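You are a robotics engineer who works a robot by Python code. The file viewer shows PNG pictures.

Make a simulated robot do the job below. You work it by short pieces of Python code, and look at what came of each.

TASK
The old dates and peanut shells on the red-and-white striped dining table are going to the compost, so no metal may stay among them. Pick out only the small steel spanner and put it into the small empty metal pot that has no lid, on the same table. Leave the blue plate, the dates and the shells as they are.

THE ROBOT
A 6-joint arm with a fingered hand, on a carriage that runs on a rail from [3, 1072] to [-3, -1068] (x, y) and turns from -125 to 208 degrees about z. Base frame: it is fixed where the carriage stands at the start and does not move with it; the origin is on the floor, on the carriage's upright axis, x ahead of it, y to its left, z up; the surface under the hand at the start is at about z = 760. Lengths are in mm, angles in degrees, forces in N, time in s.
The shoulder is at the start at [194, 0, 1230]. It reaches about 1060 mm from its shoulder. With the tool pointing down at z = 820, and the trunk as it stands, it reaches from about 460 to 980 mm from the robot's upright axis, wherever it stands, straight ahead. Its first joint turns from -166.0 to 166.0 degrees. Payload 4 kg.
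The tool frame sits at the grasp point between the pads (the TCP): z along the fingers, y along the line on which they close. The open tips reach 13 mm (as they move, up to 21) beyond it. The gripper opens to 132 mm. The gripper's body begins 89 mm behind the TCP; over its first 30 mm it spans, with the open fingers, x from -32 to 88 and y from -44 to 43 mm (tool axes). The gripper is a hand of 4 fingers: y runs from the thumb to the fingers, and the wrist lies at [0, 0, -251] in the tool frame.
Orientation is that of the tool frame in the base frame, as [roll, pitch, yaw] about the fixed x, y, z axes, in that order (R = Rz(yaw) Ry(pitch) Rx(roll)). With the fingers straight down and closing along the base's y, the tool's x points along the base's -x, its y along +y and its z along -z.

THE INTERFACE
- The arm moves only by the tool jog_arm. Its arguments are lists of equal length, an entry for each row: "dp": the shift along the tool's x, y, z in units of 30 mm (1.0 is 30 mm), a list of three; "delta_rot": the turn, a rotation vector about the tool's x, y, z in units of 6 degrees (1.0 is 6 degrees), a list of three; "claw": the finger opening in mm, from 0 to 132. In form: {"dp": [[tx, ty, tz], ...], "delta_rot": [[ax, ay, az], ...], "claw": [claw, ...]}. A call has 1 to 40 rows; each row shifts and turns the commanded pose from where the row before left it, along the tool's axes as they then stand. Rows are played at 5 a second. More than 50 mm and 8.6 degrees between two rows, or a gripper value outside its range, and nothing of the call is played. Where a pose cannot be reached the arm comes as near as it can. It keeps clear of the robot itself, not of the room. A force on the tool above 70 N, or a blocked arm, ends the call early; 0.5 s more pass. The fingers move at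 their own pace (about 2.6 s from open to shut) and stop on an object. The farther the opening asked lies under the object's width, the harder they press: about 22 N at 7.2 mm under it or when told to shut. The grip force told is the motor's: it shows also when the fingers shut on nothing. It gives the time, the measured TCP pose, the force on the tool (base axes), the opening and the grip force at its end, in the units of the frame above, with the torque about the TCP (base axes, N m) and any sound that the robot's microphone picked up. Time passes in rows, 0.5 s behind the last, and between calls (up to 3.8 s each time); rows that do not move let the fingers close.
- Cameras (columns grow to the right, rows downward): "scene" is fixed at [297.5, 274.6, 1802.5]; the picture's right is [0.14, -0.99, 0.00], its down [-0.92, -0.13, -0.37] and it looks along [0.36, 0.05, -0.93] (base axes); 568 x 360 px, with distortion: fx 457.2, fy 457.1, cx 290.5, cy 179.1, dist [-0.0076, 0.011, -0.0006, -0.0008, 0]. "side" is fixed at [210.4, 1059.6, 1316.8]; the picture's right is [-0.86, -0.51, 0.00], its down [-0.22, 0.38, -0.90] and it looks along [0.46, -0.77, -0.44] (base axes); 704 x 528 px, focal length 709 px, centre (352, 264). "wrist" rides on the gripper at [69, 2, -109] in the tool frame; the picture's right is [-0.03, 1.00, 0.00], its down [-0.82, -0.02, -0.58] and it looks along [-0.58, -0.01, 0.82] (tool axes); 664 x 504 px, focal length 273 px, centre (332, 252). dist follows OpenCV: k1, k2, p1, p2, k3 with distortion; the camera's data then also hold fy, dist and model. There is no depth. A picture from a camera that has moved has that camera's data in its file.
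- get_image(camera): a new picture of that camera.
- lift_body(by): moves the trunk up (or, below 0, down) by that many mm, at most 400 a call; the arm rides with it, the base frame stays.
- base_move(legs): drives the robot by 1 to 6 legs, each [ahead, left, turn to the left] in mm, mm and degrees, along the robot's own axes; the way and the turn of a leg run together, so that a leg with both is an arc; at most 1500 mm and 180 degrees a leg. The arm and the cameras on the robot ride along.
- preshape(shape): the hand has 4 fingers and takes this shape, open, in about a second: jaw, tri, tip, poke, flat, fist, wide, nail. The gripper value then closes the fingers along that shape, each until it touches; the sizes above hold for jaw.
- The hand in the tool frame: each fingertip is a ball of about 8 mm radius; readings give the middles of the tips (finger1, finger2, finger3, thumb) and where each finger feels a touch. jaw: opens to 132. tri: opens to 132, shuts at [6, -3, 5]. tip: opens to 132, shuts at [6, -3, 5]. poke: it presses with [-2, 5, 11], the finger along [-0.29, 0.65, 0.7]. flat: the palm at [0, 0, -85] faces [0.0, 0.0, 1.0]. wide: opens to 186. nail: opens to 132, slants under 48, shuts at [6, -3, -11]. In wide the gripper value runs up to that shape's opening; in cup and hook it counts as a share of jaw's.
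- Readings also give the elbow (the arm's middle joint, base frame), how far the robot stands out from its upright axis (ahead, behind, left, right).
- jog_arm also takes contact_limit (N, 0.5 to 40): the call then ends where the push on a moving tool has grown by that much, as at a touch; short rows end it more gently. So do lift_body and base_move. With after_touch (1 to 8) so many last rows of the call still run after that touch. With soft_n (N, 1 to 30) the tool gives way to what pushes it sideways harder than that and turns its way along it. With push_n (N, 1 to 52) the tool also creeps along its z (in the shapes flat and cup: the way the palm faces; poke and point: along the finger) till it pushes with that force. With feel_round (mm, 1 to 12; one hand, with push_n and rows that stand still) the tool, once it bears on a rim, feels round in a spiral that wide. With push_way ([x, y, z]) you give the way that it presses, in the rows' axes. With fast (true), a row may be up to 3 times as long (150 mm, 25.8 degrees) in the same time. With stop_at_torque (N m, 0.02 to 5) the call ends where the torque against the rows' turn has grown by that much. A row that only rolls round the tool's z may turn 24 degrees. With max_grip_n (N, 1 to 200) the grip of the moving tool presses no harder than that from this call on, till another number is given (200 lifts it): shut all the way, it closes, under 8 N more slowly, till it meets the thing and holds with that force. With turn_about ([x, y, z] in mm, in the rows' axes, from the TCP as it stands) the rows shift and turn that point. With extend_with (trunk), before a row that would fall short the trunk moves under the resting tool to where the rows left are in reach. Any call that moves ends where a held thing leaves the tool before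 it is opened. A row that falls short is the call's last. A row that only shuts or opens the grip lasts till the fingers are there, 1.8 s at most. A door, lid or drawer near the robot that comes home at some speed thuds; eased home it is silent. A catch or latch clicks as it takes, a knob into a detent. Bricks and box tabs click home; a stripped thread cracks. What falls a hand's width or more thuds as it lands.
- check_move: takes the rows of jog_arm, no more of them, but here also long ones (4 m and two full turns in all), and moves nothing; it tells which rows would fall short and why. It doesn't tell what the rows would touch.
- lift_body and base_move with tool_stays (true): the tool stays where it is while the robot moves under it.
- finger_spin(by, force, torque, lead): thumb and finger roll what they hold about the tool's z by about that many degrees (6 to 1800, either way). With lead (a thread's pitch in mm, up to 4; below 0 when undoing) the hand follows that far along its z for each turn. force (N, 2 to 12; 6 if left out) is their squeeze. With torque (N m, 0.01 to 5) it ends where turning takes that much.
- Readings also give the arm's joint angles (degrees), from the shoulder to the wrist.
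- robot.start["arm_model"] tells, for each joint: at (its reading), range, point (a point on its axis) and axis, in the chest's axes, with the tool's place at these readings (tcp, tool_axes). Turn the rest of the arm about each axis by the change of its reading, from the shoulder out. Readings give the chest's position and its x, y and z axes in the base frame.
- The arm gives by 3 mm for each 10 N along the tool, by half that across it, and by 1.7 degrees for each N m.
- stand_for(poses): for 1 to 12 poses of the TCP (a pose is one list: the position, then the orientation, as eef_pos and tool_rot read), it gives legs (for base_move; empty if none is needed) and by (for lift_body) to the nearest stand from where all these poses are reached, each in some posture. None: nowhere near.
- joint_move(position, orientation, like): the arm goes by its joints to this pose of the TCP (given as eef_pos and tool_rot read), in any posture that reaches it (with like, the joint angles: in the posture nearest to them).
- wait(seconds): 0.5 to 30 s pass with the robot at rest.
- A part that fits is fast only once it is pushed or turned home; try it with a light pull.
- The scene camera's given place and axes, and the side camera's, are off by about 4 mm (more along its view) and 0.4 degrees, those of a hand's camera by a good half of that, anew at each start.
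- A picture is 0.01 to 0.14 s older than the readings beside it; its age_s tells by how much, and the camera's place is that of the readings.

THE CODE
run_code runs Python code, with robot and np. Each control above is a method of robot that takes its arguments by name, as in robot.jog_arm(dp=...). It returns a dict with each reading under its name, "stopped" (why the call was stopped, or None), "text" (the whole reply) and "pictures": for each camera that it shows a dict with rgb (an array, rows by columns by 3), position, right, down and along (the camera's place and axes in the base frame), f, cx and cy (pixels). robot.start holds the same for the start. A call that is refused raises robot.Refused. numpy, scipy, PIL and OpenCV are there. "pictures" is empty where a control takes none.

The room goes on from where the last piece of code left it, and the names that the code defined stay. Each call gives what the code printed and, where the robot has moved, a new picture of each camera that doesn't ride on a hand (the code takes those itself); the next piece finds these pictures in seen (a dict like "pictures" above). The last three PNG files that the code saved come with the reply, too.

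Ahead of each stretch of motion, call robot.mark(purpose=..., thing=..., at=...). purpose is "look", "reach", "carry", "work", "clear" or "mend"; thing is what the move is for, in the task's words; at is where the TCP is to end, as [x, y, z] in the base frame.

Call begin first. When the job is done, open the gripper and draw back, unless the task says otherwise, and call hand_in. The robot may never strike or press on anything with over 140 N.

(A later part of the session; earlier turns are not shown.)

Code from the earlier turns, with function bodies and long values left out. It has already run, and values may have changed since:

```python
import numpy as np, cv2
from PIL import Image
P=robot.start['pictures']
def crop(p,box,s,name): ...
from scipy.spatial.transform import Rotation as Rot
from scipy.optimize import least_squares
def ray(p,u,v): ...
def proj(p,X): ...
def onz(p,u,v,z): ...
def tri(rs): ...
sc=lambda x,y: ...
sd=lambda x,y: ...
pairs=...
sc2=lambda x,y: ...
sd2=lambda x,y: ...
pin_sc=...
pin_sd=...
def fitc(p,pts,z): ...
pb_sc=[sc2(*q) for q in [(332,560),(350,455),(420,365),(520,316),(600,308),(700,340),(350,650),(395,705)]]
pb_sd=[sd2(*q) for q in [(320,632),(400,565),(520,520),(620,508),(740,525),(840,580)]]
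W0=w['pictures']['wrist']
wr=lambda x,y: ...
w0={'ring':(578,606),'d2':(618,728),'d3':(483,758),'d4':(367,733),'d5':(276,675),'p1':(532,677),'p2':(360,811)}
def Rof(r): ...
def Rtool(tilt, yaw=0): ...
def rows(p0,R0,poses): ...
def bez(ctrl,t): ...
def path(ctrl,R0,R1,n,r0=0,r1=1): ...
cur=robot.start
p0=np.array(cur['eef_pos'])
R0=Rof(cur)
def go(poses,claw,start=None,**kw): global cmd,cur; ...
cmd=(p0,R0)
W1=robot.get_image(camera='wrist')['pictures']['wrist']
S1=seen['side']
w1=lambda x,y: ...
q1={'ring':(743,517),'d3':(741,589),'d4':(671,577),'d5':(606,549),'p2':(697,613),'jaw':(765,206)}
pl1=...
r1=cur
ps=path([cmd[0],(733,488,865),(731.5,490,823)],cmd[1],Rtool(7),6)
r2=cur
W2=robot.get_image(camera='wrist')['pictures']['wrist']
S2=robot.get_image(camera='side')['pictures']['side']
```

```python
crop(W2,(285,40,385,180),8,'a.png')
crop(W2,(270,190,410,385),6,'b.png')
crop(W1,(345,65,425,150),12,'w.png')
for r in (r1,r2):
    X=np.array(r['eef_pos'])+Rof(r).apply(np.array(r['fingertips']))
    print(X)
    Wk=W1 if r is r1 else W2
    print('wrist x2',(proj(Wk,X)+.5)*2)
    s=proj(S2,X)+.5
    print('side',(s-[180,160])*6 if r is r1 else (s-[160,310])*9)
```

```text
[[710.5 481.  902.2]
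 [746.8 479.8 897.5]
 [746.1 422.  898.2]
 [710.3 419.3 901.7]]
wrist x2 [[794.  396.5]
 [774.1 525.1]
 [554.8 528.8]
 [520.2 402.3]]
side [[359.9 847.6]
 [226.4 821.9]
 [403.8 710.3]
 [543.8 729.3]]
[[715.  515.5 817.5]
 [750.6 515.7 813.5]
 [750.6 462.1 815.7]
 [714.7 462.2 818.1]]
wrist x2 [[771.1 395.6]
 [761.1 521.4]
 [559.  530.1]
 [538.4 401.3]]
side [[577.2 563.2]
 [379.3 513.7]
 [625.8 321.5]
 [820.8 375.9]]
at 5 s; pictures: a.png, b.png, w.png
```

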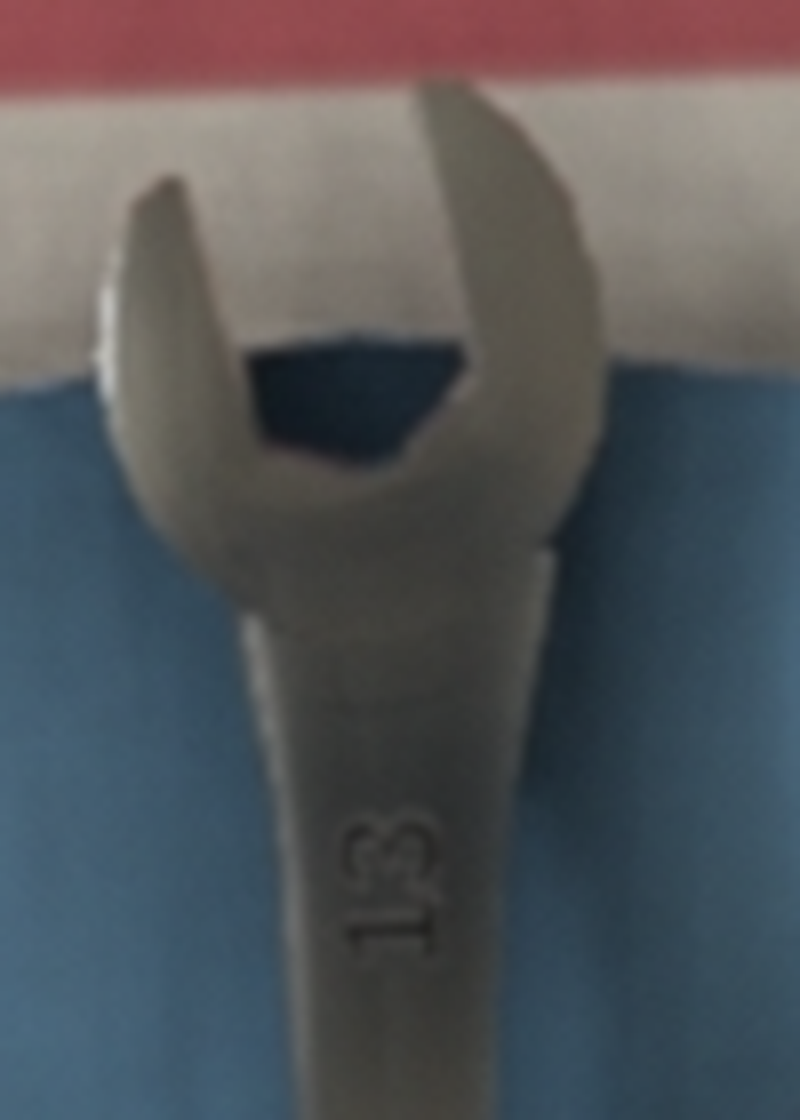

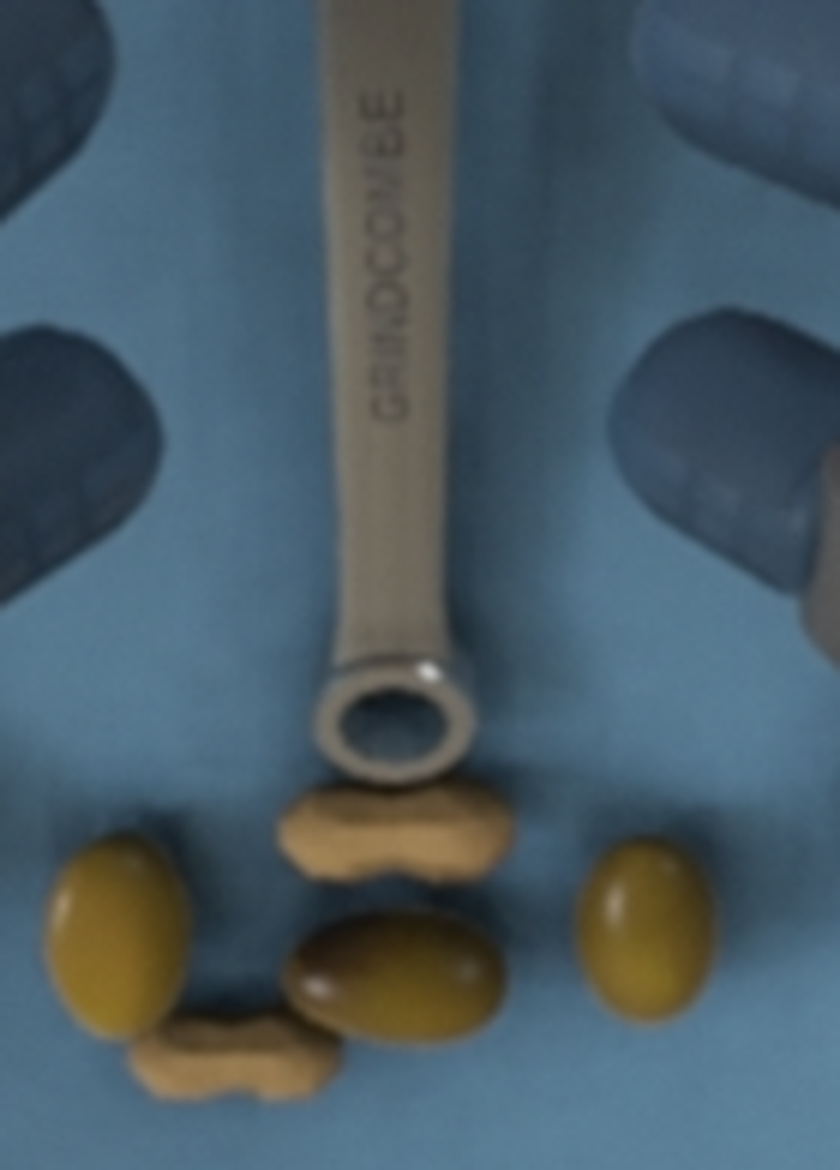

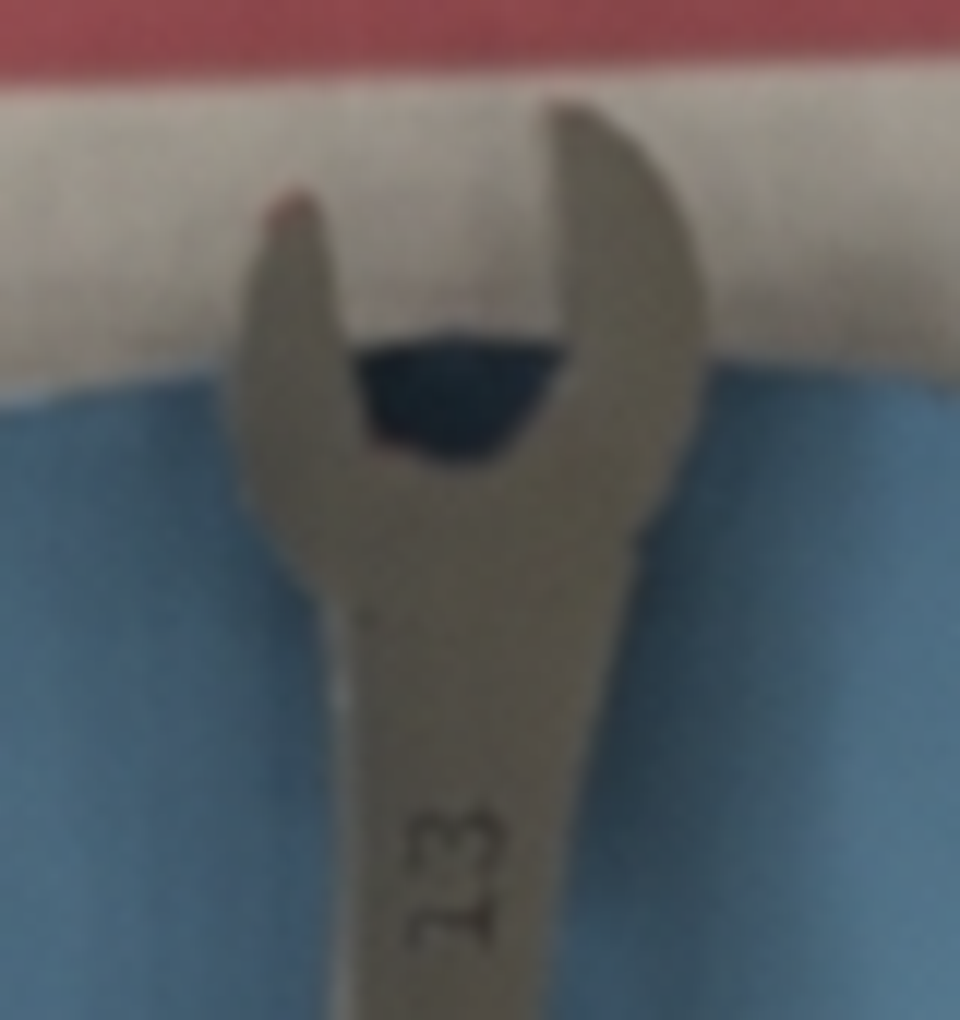

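```python
def C(x0,y0,s): return lambda x,y:(x0+x/s-.5,y0+y/s-.5)
A2=C(285,40,8);B2=C(270,190,6);A1=C(345,65,12);B1=C(330,60,5);SB=C(160,350,10);SC2=C(160,310,9);SC1=C(180,160,6)
obs={}
def add(k,c,q): obs.setdefault(k,{})[c]=q
for k,(a,b) in pairs.items():
    if k!='jaw': add(k,'scene',sc(*a));add(k,'side',sd(*b))
for k,q in w0.items(): add(k,'W0',wr(*q))
for k in ['d3','d4','d5','p2']: add(k,'W1',w1(*q1[k]))
add('ring','W1',B1(208,996)); add('ring','side',SB(190,141))
for k,q in {'ring':(394,725),'p1':(397,832),'d4':(119,935),'d3':(396,976),'d2':(646,930),'p2':(235,1056)}.items(): add(k,'W2',B2(*q))
add('13','W2',A2(392,888));add('13','W1',A1(455,880));add('13','side',SB(877,343))
add('tipL','W2',A2(180,178));add('tipL','W1',A1(312,192));add('tipL','side',SB(1187,352))
add('tipR','W2',A2(420,84));add('tipR','W1',A1(552,104))
add('nR','W2',A2(548,546));add('nR','W1',A1(638,537));add('nR','side',SB(955,425))
add('nL','W2',A2(252,612));add('nL','W1',A1(325,595))
add('G','W2',B2(390,420));add('G','W1',B1(230,782));add('G','side',SB(447,226))
add('E','W2',B2(382,93));add('E','W1',B1(241,587));add('E','side',SB(700,294))
add('crumb','W2',w1(1039,103));add('crumb','W1',w1(1012,144));add('crumb','scene',sc(107,778))
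add('crumb2','W2',w1(25,413));add('crumb2','W1',w1(289,360))
add('knob','W1',w1(88,773));add('knob','scene',(360,101));add('knob','side',(267,213))
# hinge pins of the fingers, seen by wrist and side
for k,a,b in [('h1',(882,386),(520,488)),('h2',(851,537),(314,438)),('h3',(487,544),(706,160)),('h4',(474,405),(874,195)),('h5',(1022,474),(433,302))]:
    add(k,'W2',w1(*a));add(k,'side',SC2(*b))
for k,a,b in [('g1',(894,387),(326,785)),('g2',(859,538),(186,759)),('g3',(478,546),(459,594)),('g4',(452,407),(579,604)),('g5',(1036,477),(274,647))]:
    add(k,'W1',w1(*a));add(k,'side',SC1(*b))
cams={'scene':P['scene'],'side':P['side'],'W0':W0,'W1':W1,'W2':W2}
RT={'W0':Rof(robot.start),'W1':Rof(r1),'W2':Rof(r2)}
PT={'W0':np.array(robot.start['eef_pos']),'W1':np.array(r1['eef_pos']),'W2':np.array(r2['eef_pos'])}
def pert(p,t,rv):
    Q=Rot.from_rotvec(np.radians(rv)); q={a:b for a,b in p.items()}
    q['position']=np.array(p['position'])+t
    for a in('right','down','along'): q[a]=Q.apply(np.array(p[a]))
    return q
keys=list(obs)
X0=np.array([tri([ray(cams[c],*q) for c,q in obs[k].items()])[0] for k in keys])
def mk(x):
    cs={'scene':pert(cams['scene'],x[0:3],x[3:6]),'side':pert(cams['side'],x[6:9],x[9:12])}
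    for i,c in enumerate(['W0','W1','W2']):
        e=x[18+6*i:24+6*i]
        cs[c]=pert(cams[c],RT[c].apply(x[12:15])+e[:3],RT[c].apply(x[15:18])+e[3:])
    return cs
sig=np.r_[[3]*3,[.3]*3,[3]*3,[.3]*3,[1.6]*3,[.17]*3,([.4]*3+[.08]*3)*3]
def res(x):
    cs=mk(x);X=x[36:].reshape(-1,3);o=[x[:36]/sig]
    for k,Xk in zip(keys,X):
        for c,q in obs[k].items(): o.append((proj(cs[c],Xk)[0]-np.array(q))/.4)
    return np.concatenate(o)
for off in (0,0.5):
    obs0=obs
    obs={k:{c:(q[0]+off,q[1]+off) for c,q in v.items()} for k,v in obs0.items()}
    sol=least_squares(res,np.r_[np.zeros(36),X0.ravel()],loss='soft_l1')
    obs=obs0
    cov=np.linalg.inv(sol.jac.T@sol.jac);sdv=np.sqrt(np.diag(cov))[36:].reshape(-1,3)
    print('off',off,'cost',sol.cost,np.round(sol.x[:18],2).tolist())
    XS=dict(zip(keys,sol.x[36:].reshape(-1,3)))
    for k,s in zip(keys,sdv): print(k,XS[k],s, (RT['W2'].inv().apply(XS[k]-PT['W2'])))
CS=mk(sol.x)
```

```text
off 0 cost 27.730686357720877 [0.07, 0.25, -0.15, 0.37, -0.21, -0.04, 1.34, -0.83, 0.17, 0.49, 0.15, -0.15, 0.2, 0.14, 0.15, 0.01, -0.08, 0.03]
ring [818.7 490.2 771.6] [1.9 1.7 2.2] [-90.9   1.6  39.3]
d1 [839.  563.4 770.9] [2.2 1.9 2.4] [-110.9   74.9   37.4]
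d2 [856.9 525.2 771.8] [2.  1.7 2.2] [-128.6   36.7   34.4]
d3 [865.4 490.1 771.6] [2.  1.8 2.2] [-137.2    1.6   33.6]
d4 [855.8 450.6 771.8] [2.  1.8 2.1] [-127.8  -38.    34.6]
d5 [837.4 415.5 769.8] [1.9 1.8 2.1] [-109.9  -73.1   39. ]
p1 [839.3 490.5 769.7] [2.  1.7 2.2] [-111.6    2.    38.7]
p2 [883.7 465.  770. ] [2.1 1.8 2.2] [-155.6  -23.4   33. ]
13 [698.6 492.4 784. ] [1.7 1.7 2. ] [29.9  3.4 41.9]
tipL [659.4 481.2 789.5] [1.6 1.7 2. ] [69.4 -8.  41.3]
tipR [655.4 495.  788.5] [1.7 1.6 2.9] [73.3  5.8 42.8]
nR [678.5 502.6 785.4] [1.7 1.6 2. ] [50.  13.5 43. ]
nL [681.7 483.6 779.9] [1.7 1.7 3. ] [46.1 -5.4 48.1]
G [770.4 491.4 775.7] [1.9 1.7 2.2] [-42.5   2.6  41.3]
E [730.5 491.2 779.1] [1.7 1.7 2.1] [-2.4  2.2 42.8]
crumb [655.  590.3 763. ] [1.7 2.3 3.3] [ 70.9 101.2  68. ]
crumb2 [732.  269.8 758.7] [1.9 2.5 2.5] [  -7.2 -219.1   63.1]
knob [880.7 197.2 872.1] [2.2 2.2 2.2] [-140.9 -291.4  -67.6]
h1 [707.8 533.2 835.2] [1.6 1.6 1.9] [ 27.2  44.1 -10.1]
h2 [744.4 533.3 831. ] [1.7 1.6 1.9] [ -9.6  44.3 -10.4]
h3 [745.  448.3 829.6] [1.8 1.8 2.2] [-10.7 -40.7  -9. ]
h4 [708.2 455.3 838.9] [1.7 1.7 2.1] [ 27.  -33.8 -13.7]
h5 [711.2 542.1 868.2] [1.6 1.6 1.8] [ 27.9  52.9 -43.3]
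g1 [704.  496.5 918.4] [1.6 1.6 1.7] [ 41.2   7.3 -92.2]
g2 [740.8 496.3 914.4] [1.6 1.6 1.7] [  4.1   7.1 -92.7]
g3 [741.  407.3 913.8] [1.8 1.8 2.1] [  3.5 -81.8 -92. ]
g4 [704.3 412.2 922.3] [1.6 1.7 1.9] [ 41.  -77.1 -96. ]
g5 [707.1 505.  951.8] [1.6 1.6 1.7] [  42.2   15.6 -125.7]
off 0.5 cost 27.46117706189237 [0.19, 0.38, -0.13, 0.45, -0.27, -0.01, 0.96, -1.03, 0.2, 0.49, 0.07, -0.1, 0.17, 0.16, 0.13, 0.04, -0.03, 0.04]
ring [818.9 490.5 771.9] [1.9 1.8 2.1] [-91.    1.9  39.1]
d1 [839.1 563.8 771.2] [2.2 1.9 2.3] [-110.9   75.2   37.1]
d2 [857.1 525.5 772.1] [2.  1.7 2.2] [-128.7   37.    34.1]
d3 [865.6 490.5 771.9] [2.  1.8 2.2] [-137.3    2.    33.3]
d4 [856.  450.9 772.1] [2.  1.8 2.1] [-127.9  -37.6   34.3]
d5 [837.5 415.9 770. ] [1.9 1.8 2.1] [-110.   -72.7   38.7]
p1 [839.5 490.9 770. ] [2.  1.8 2.2] [-111.7    2.3   38.4]
p2 [883.8 465.4 770.3] [2.  1.8 2.1] [-155.7  -23.    32.7]
13 [698.7 492.7 784.1] [1.7 1.7 2. ] [29.7  3.6 41.8]
tipL [659.6 481.4 789.6] [1.6 1.7 2. ] [69.2 -7.8 41.2]
tipR [655.5 495.2 788.7] [1.6 1.7 2.9] [73.2  6.  42.5]
nR [678.6 502.9 785.5] [1.6 1.6 2. ] [49.9 13.7 42.9]
nL [681.8 483.9 780.1] [1.6 1.7 3. ] [46.  -5.2 47.8]
G [770.7 491.7 775.9] [1.8 1.7 2.1] [-42.6   2.9  41. ]
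E [730.7 491.4 779.3] [1.7 1.7 2.1] [-2.6  2.5 42.6]
crumb [655.1 590.6 763.1] [1.7 2.3 3.3] [ 70.7 101.5  67.9]
crumb2 [732.2 270.1 759. ] [1.8 2.5 2.4] [  -7.3 -218.8   62.8]
knob [880.8 197.5 872.3] [2.2 2.2 2.1] [-141.1 -291.1  -67.8]
h1 [707.9 533.4 835.3] [1.6 1.6 1.9] [ 27.1  44.3 -10.2]
h2 [744.6 533.5 831.1] [1.7 1.6 1.9] [ -9.8  44.5 -10.6]
h3 [745.2 448.5 829.7] [1.8 1.8 2.2] [-10.9 -40.5  -9.1]
h4 [708.4 455.5 838.9] [1.6 1.7 2. ] [ 26.8 -33.7 -13.8]
h5 [711.4 542.2 868.3] [1.6 1.6 1.8] [ 27.8  53.1 -43.4]
g1 [704.1 496.6 918.5] [1.6 1.6 1.7] [ 41.1   7.4 -92.3]
g2 [740.9 496.4 914.5] [1.6 1.6 1.7] [  4.    7.2 -92.8]
g3 [741.2 407.4 913.9] [1.8 1.8 2. ] [  3.4 -81.7 -92.1]
g4 [704.4 412.3 922.4] [1.6 1.7 1.9] [ 40.9 -77.  -96. ]
g5 [707.2 505.  951.9] [1.6 1.6 1.6] [  42.1   15.7 -125.8]
at 5 s; pictures: none, as the robot has not moved
```

```python
from PIL import ImageDraw
def overlay(p,pc,box,s,Xs,rad,name):
    im=Image.fromarray(p['rgb']).crop(box); im=im.resize((im.width*s,im.height*s),Image.LANCZOS); d=ImageDraw.Draw(im)
    for X in Xs:
        v=X-pc['position'];v/=np.linalg.norm(v);a=np.cross(v,[0,0,1.]);a/=np.linalg.norm(a);b=np.cross(v,a)
        t=np.linspace(0,2*np.pi,40)
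        q=(proj(pc,X+rad*(np.outer(np.cos(t),a)+np.outer(np.sin(t),b)))-np.array(box[:2]))*s
        d.line([tuple(z) for z in q],fill=(255,255,0),width=1)
    im.save(name)
T2=np.array(r2['eef_pos'])+Rof(r2).apply(np.array(r2['fingertips']))
overlay(W2,CS['W2'],(220,160,450,310),5,T2,8,'a.png')
overlay(S2,CS['side'],(160,310,290,405),9,T2,8,'b.png')
for z in [850,855,860]:
    print(z,'in',fitc(CS['scene'],np.array(pin_sc)+.5,z),fitc(CS['side'],np.array(pin_sd)+.5,z))
for z in [755,760,765]:
    print('bottom',z,fitc(CS['scene'],np.array(pb_sc)+.5,z),fitc(CS['side'],np.array(pb_sd)+.5,z))
```

```text
850 in (array([538.4, 639.9,  76.8]), 0.8) (array([540.1, 631.2,  77.5]), 0.55)
855 in (array([537.1, 638. ,  76.4]), 0.8) (array([536.6, 635.8,  76.7]), 0.54)
860 in (array([535.8, 636.1,  76. ]), 0.79) (array([533.1, 640.4,  75.8]), 0.54)
bottom 755 (array([538. , 640.4,  68. ]), 0.53) (array([540.2, 632.4,  68.2]), 0.27)
bottom 760 (array([536.9, 638.6,  67.7]), 0.53) (array([537.3, 636.2,  67.6]), 0.27)
bottom 765 (array([535.7, 636.9,  67.3]), 0.53) (array([534.4, 639.9,  66.9]), 0.27)
at 5 s; pictures: a.png, b.png
```

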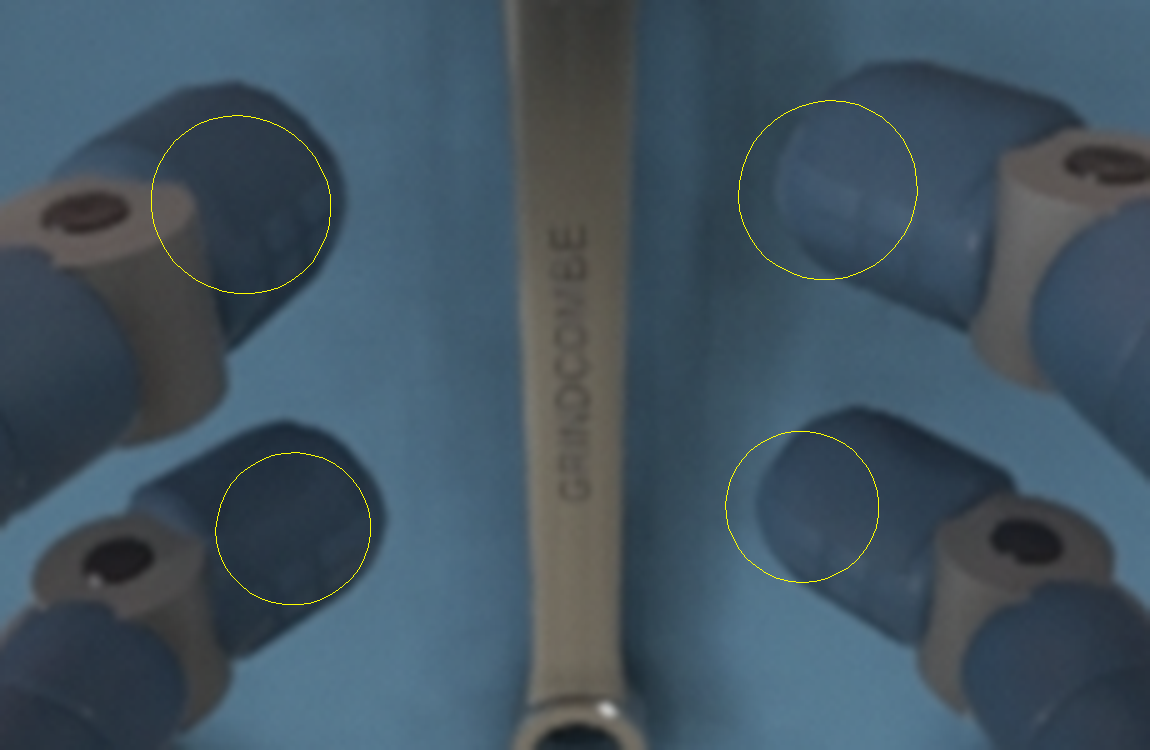

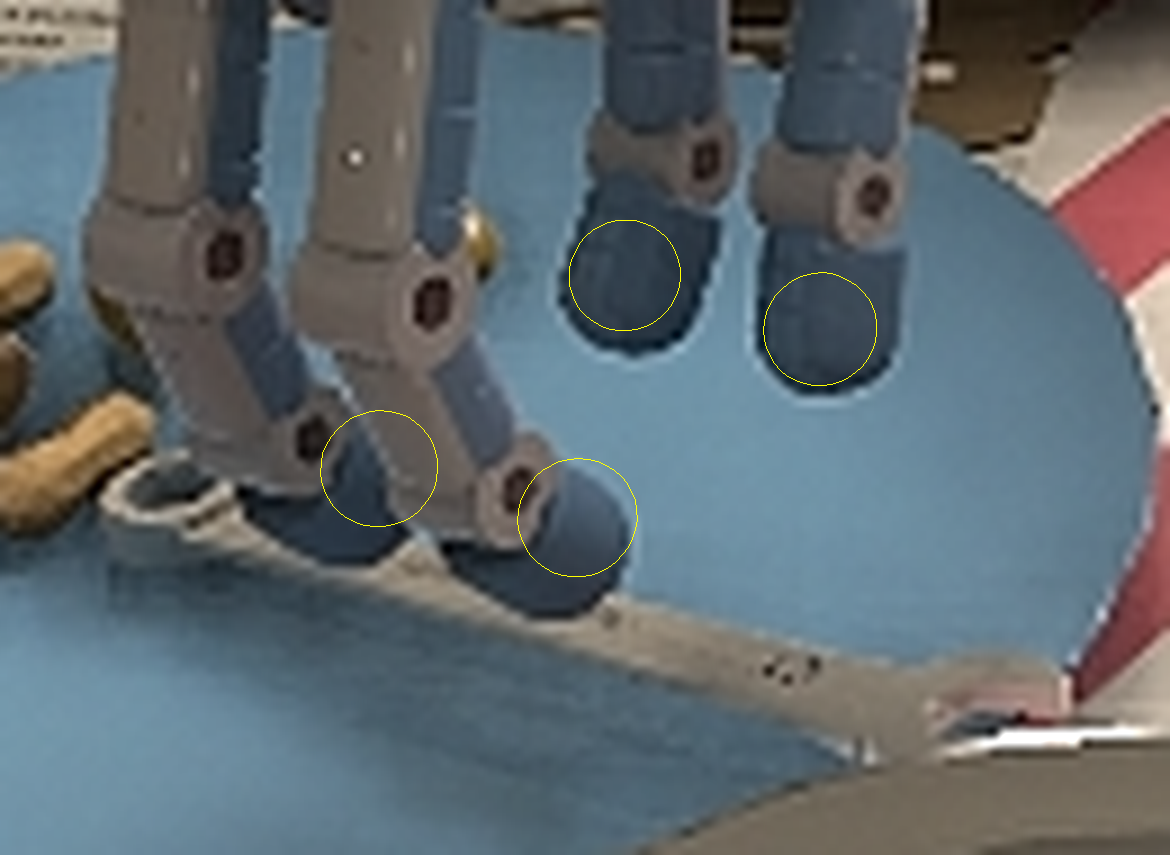

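```python
pg=cmd[0]+cmd[1].apply([4,0.7,38]); Rg=cmd[1]*Rot.from_euler('z',1,degrees=True)
robot.mark(purpose='reach',thing='small steel spanner',at=pg.round(1).tolist())
ps=path([cmd[0],pg],cmd[1],Rg,7)
go(ps,np.linspace(36,28,7),contact_limit=4)
r3=cur
W3=robot.get_image(camera='wrist')['pictures']['wrist']
S3=robot.get_image(camera='side')['pictures']['side']
Image.fromarray(W3['rgb']).resize((1328,1008),Image.LANCZOS).save('w.png')
crop(S3,(160,330,290,415),9,'b.png')
```

```text
max step 8.7 0.2
time: 7.6
eef_pos: [724.4, 488.8, 787.4]
tool_rot: [-179.9, -7.0, 178.8]
force: [-0.8, 0.2, 0.6]
wrist_torque: [0.02, -0.03, 0.02]
gripper_width: 29.8
finger_force: 0.1
shape: jaw
fingertips: [[17.9, 21.3, 5.1], [-17.9, 21.2, 5.2], [-18.3, -22.4, 5.0], [18.3, -22.0, 5.5]]
joint angles: [-41.0, 83.2, 0.0, 45.3, 5.6, 56.9, -51.0]
elbow: [514.0, 281.0, 1238.9]
joints allow a turn about the tool's z of: [220.0, -120.0]
trunk travel left (down, up): [-544.0, 84.0]
robot x, y, heading: [1.2, -3.9, -0.2]
stands out: [819.0, 300.0, 1303.0, 1298.0]
chest position: [194.3, -0.0, 1229.8]
chest axes: [[1.0, 0.0, 0.0], [0.0, 1.0, 0.0], [0.0, 0.0, 1.0]]
at 8 s; pictures: scene, side, w.png, b.png
```

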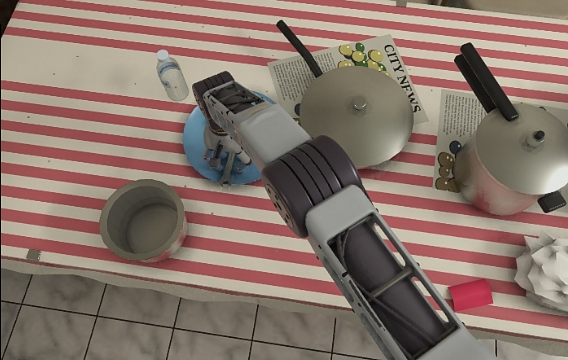

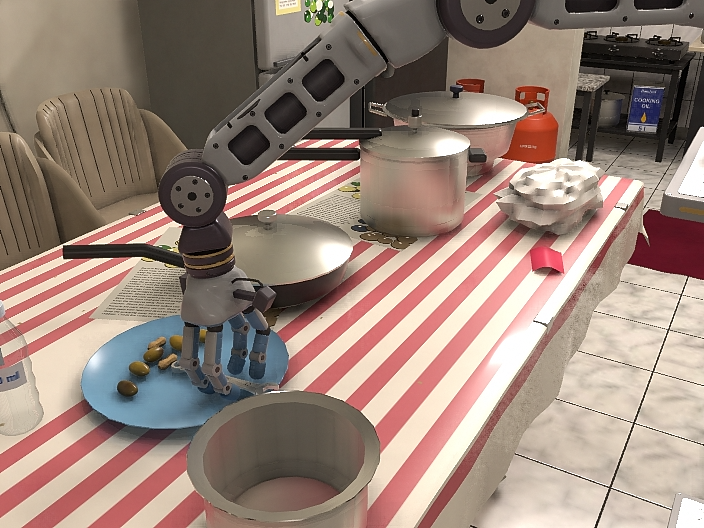

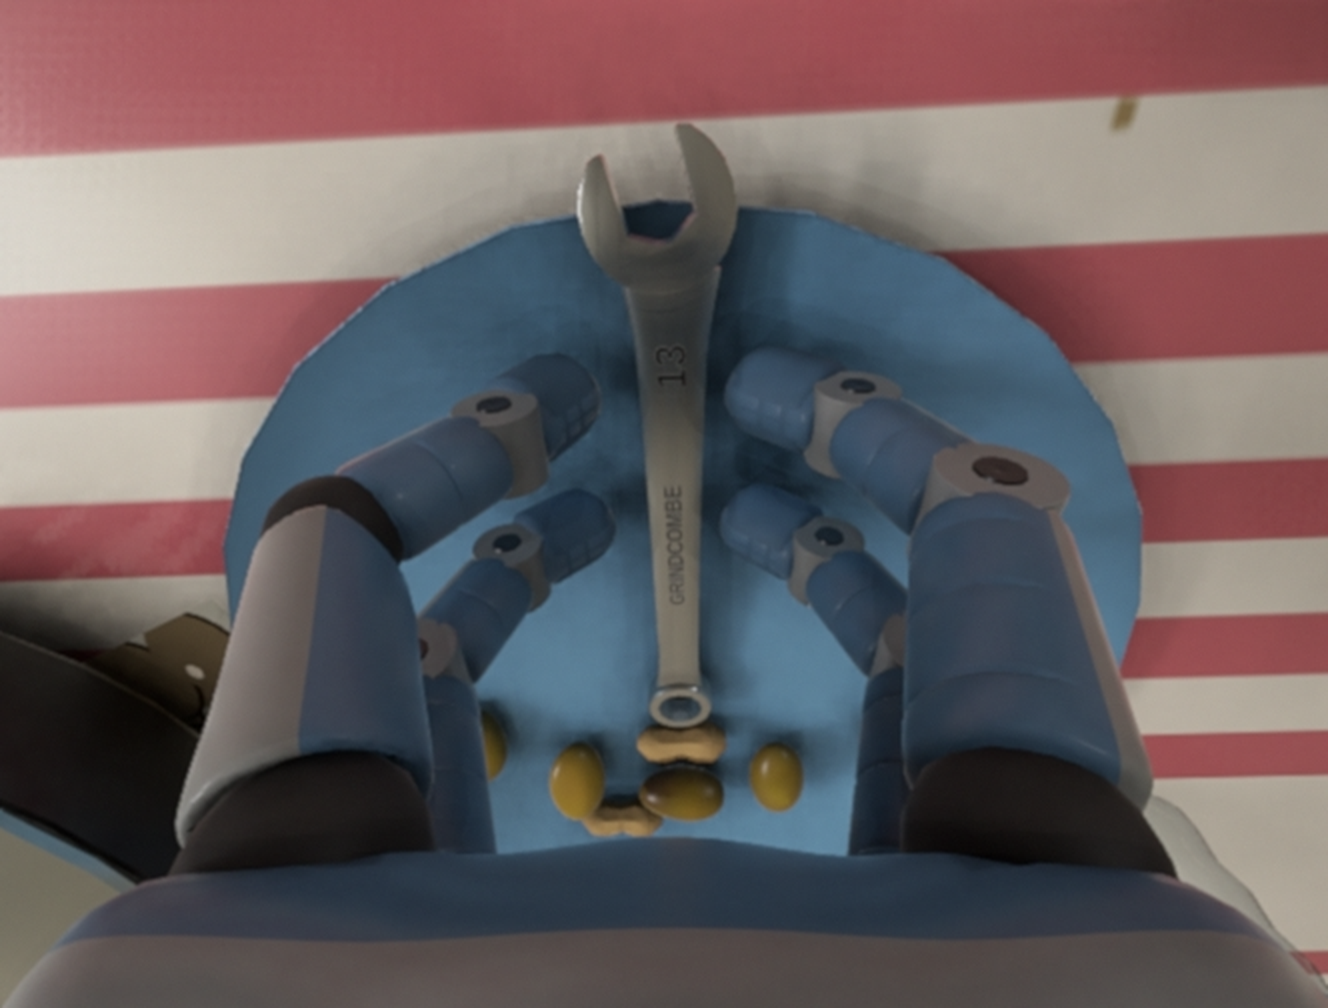

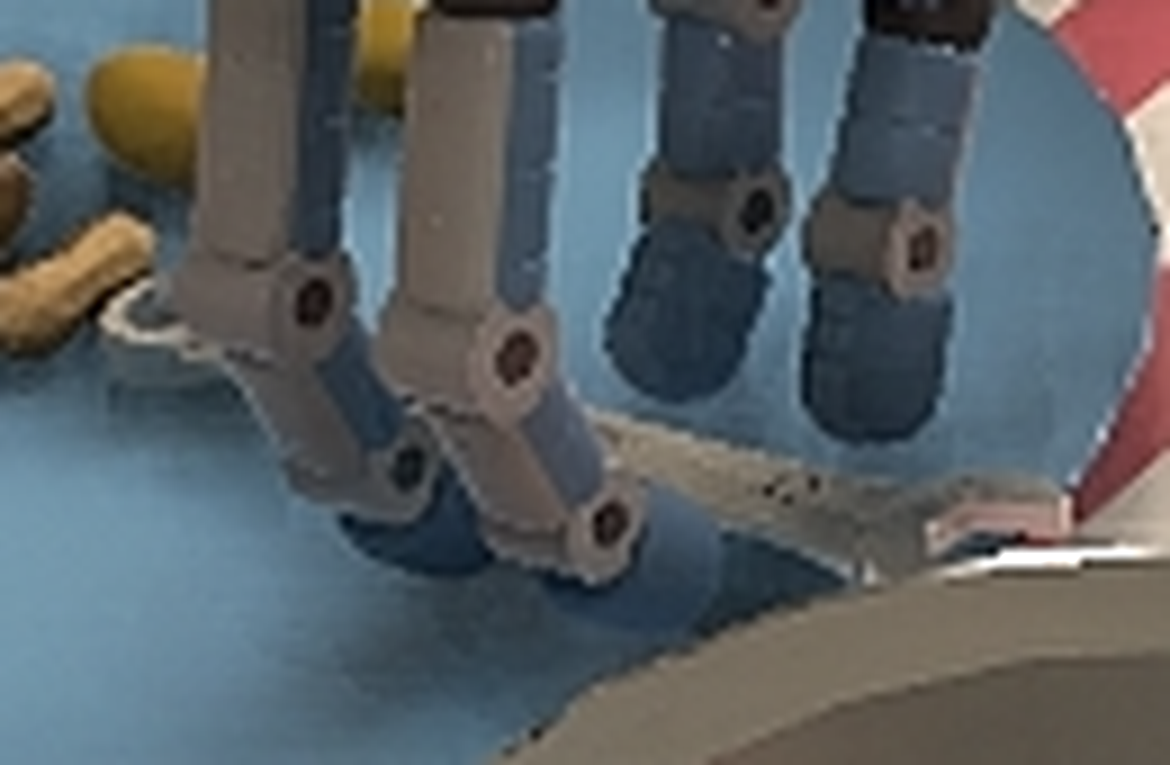

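```python
pg2=cmd[0]+cmd[1].apply([0,2,2.6]); Rg=cmd[1]
robot.mark(purpose='reach',thing='small steel spanner',at=pg2.round(1).tolist())
go([(pg2,Rg)]*5,[26,22,0,0,0],max_grip_n=14)
r4=cur
W4=robot.get_image(camera='wrist')['pictures']['wrist']
S4=robot.get_image(camera='side')['pictures']['side']
Image.fromarray(W4['rgb']).resize((1328,1008),Image.LANCZOS).save('w.png')
crop(S4,(160,330,290,415),9,'b.png')
```

```text
max step 3.3 0.0
time: 10.0
eef_pos: [722.6, 491.9, 783.1]
tool_rot: [-179.9, -7.0, 178.8]
force: [-0.2, 0.1, -0.4]
mean force: [0.04, 0.0, 0.07]
wrist_torque: [-0.02, 0.01, 0.0]
gripper_width: 5.0
finger_force: 8.5
shape: jaw
fingertips: [[17.5, 6.2, 4.9], [-18.7, 10.6, 4.9], [-17.8, -10.3, 4.3], [18.2, -10.8, 5.1]]
touch: [[19.4, 8.5, -4.9], -, -, -]
joint angles: [-41.2, 84.1, 0.0, 44.1, 5.6, 57.3, -50.8]
elbow: [513.3, 278.8, 1230.0]
joints allow a turn about the tool's z of: [220.0, -120.0]
trunk travel left (down, up): [-544.0, 84.0]
robot x, y, heading: [1.2, -3.9, -0.2]
stands out: [818.0, 300.0, 1303.0, 1298.0]
chest position: [194.3, -0.0, 1229.8]
chest axes: [[1.0, 0.0, 0.0], [0.0, 1.0, 0.0], [0.0, 0.0, 1.0]]
stopped in row 5: the held thing left the tool; the commanded pose is now the measured one
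at 10 s; pictures: scene, side, w.png, b.png
```

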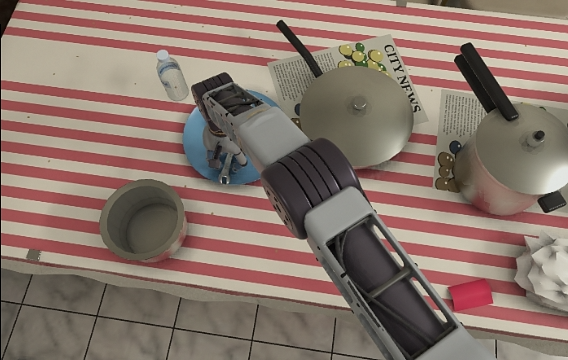

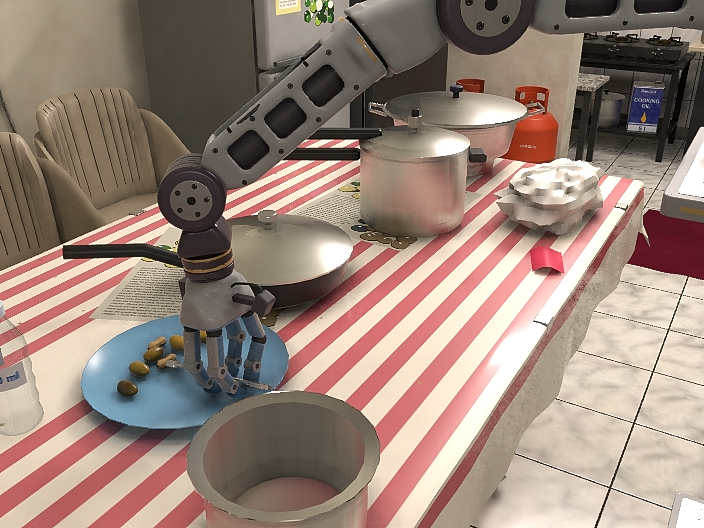

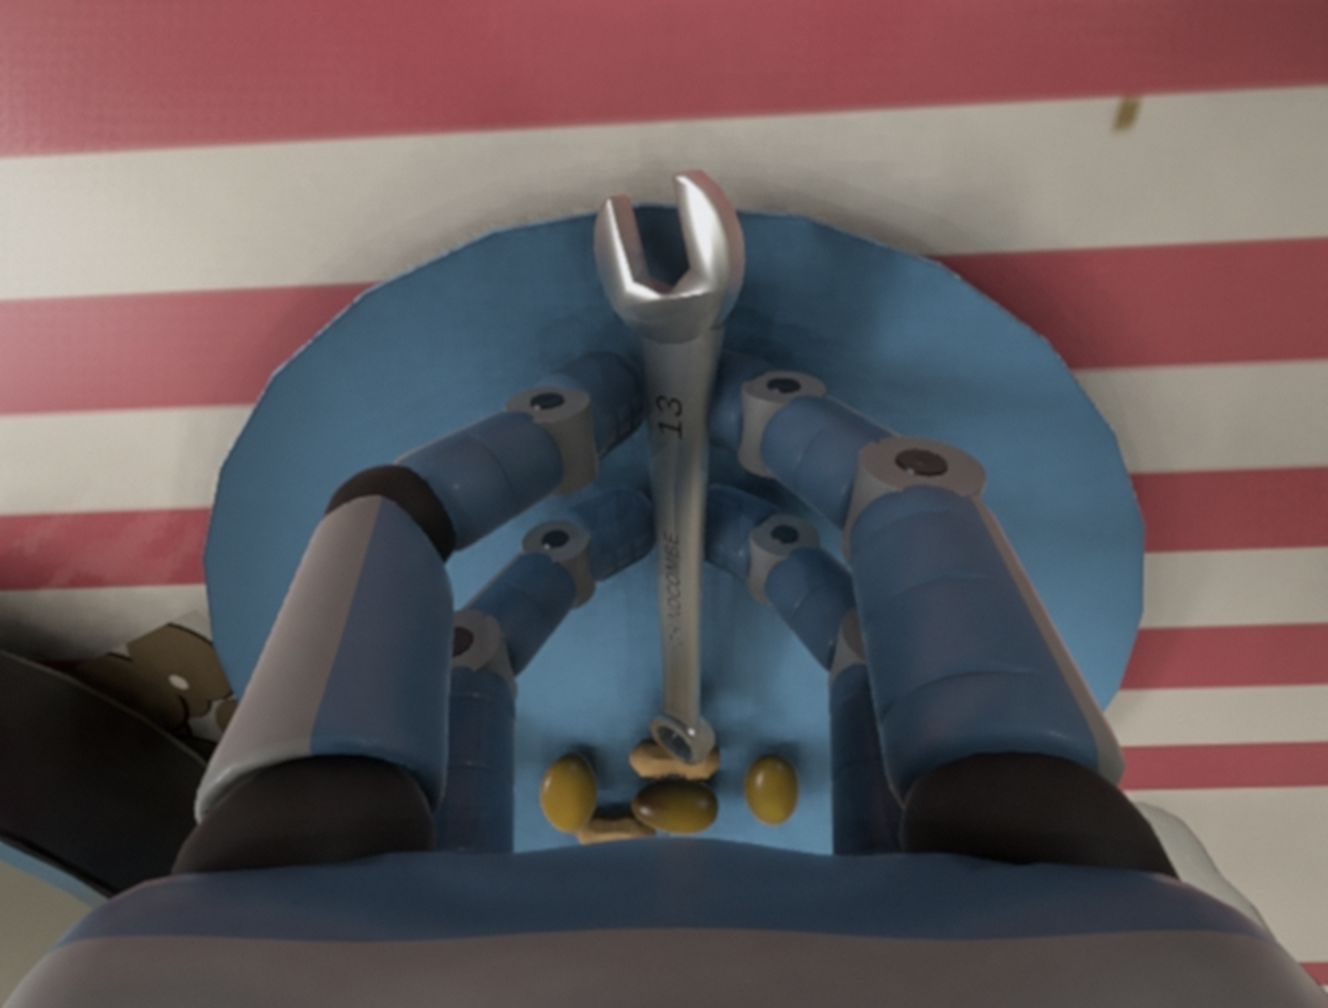

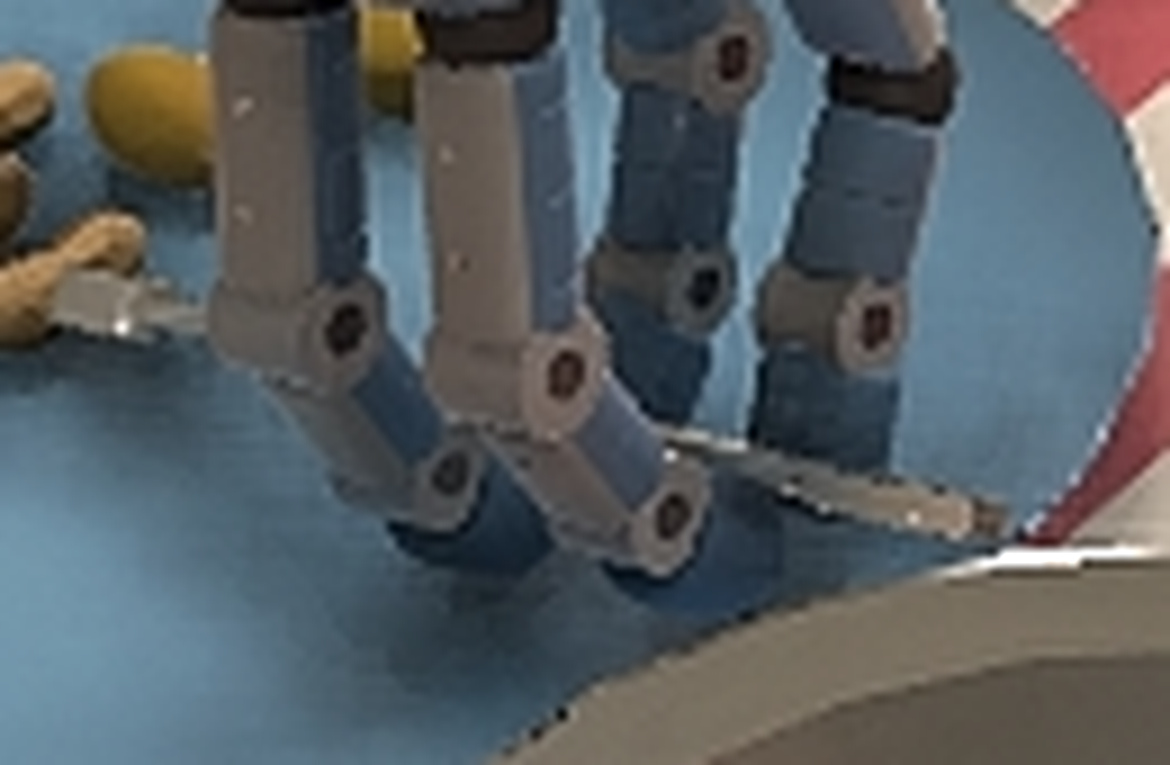

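```python
g=robot.get_image(camera='wrist');print(g['text'])
W5=g['pictures']['wrist']
S5=robot.get_image(camera='side')['pictures']['side']
crop(W5,(240,70,440,430),3,'w.png')
crop(S5,(140,330,290,415),8,'b.png')
crop(robot.get_image(camera='scene')['pictures']['scene'],(170,90,290,200),7,'a.png')
```

```text
taken
at 10 s; pictures: w.png, b.png, a.png
```

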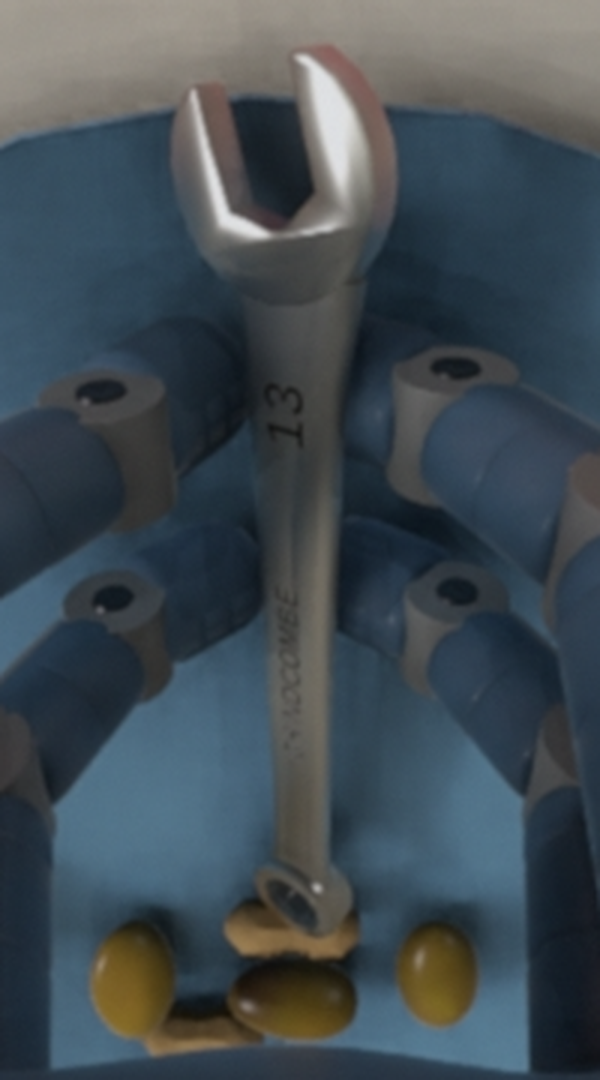

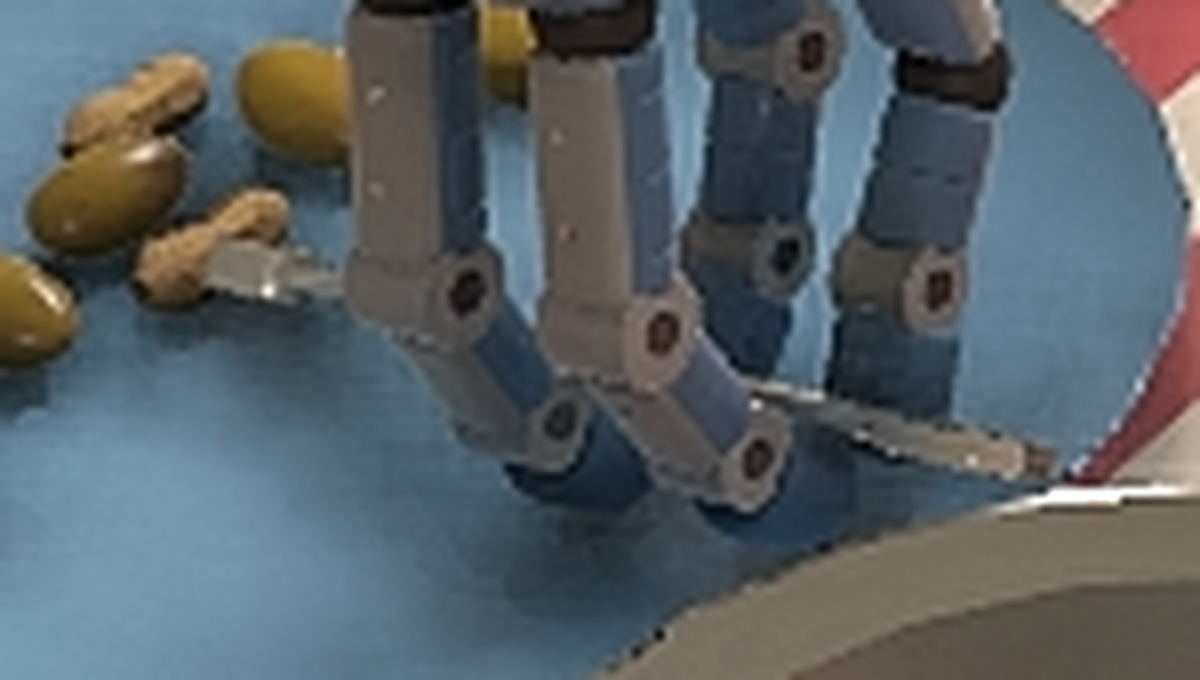

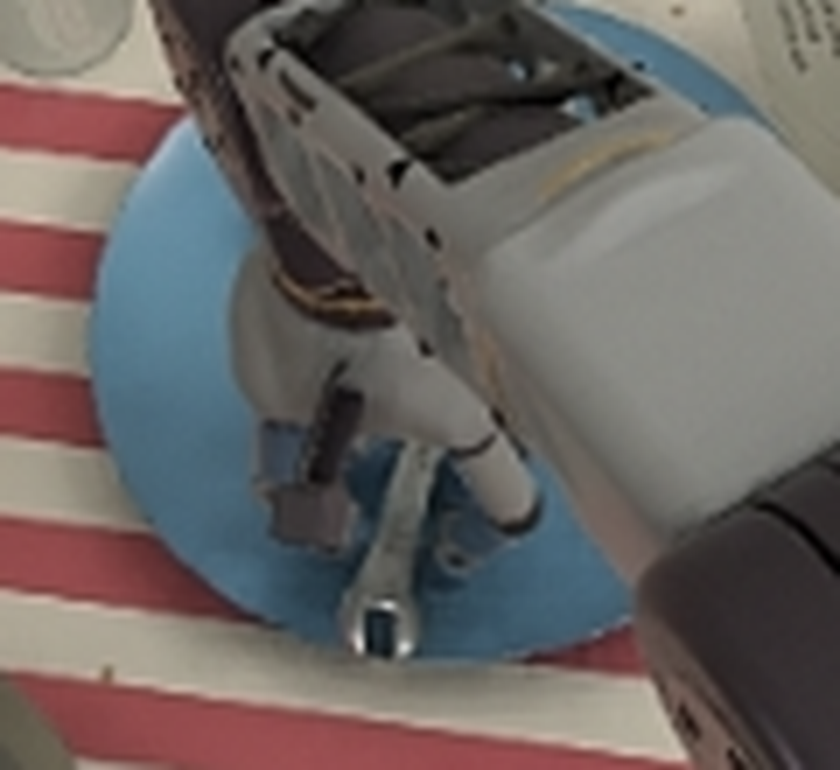

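```python
cmd=(np.array(r4['eef_pos']),Rof(r4))
pa=cmd[0]+cmd[1].apply([6,0,0]); pb=pa+np.array([6,0,42.])
robot.mark(purpose='mend',thing='small steel spanner',at=pb.round(1).tolist())
ps=[(cmd[0]+cmd[1].apply([3,0,0]),cmd[1])]+[(pa,cmd[1])]*6+path([pa,pb],cmd[1],cmd[1],4)
go(ps,[4,4,9,14,19,25,31,36,42,48,52])
r5=cur
W5=robot.get_image(camera='wrist')['pictures']['wrist']
S5=robot.get_image(camera='side')['pictures']['side']
Image.fromarray(W5['rgb']).resize((1328,1008),Image.LANCZOS).save('w.png')
crop(S5,(140,320,290,415),8,'b.png')
```

```text
max step 15.0 0.0
time: 13.5
eef_pos: [724.5, 491.2, 825.1]
tool_rot: [-179.9, -7.0, 178.8]
force: [0.8, -0.1, -0.6]
wrist_torque: [-0.01, -0.02, 0.0]
gripper_width: 51.9
finger_force: 0.0
shape: jaw
fingertips: [[18.1, 33.8, 4.9], [-18.1, 34.5, 5.2], [-18.0, -33.3, 5.0], [18.6, -34.1, 5.2]]
joint angles: [-41.1, 78.8, 0.0, 48.8, 5.5, 57.9, -50.8]
elbow: [510.9, 276.9, 1272.6]
joints allow a turn about the tool's z of: [220.0, -120.0]
trunk travel left (down, up): [-544.0, 84.0]
robot x, y, heading: [1.2, -3.9, -0.2]
stands out: [819.0, 300.0, 1303.0, 1298.0]
chest position: [194.3, -0.0, 1229.8]
chest axes: [[1.0, 0.0, 0.0], [0.0, 1.0, 0.0], [0.0, 0.0, 1.0]]
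at 14 s; pictures: scene, side, w.png, b.png
```

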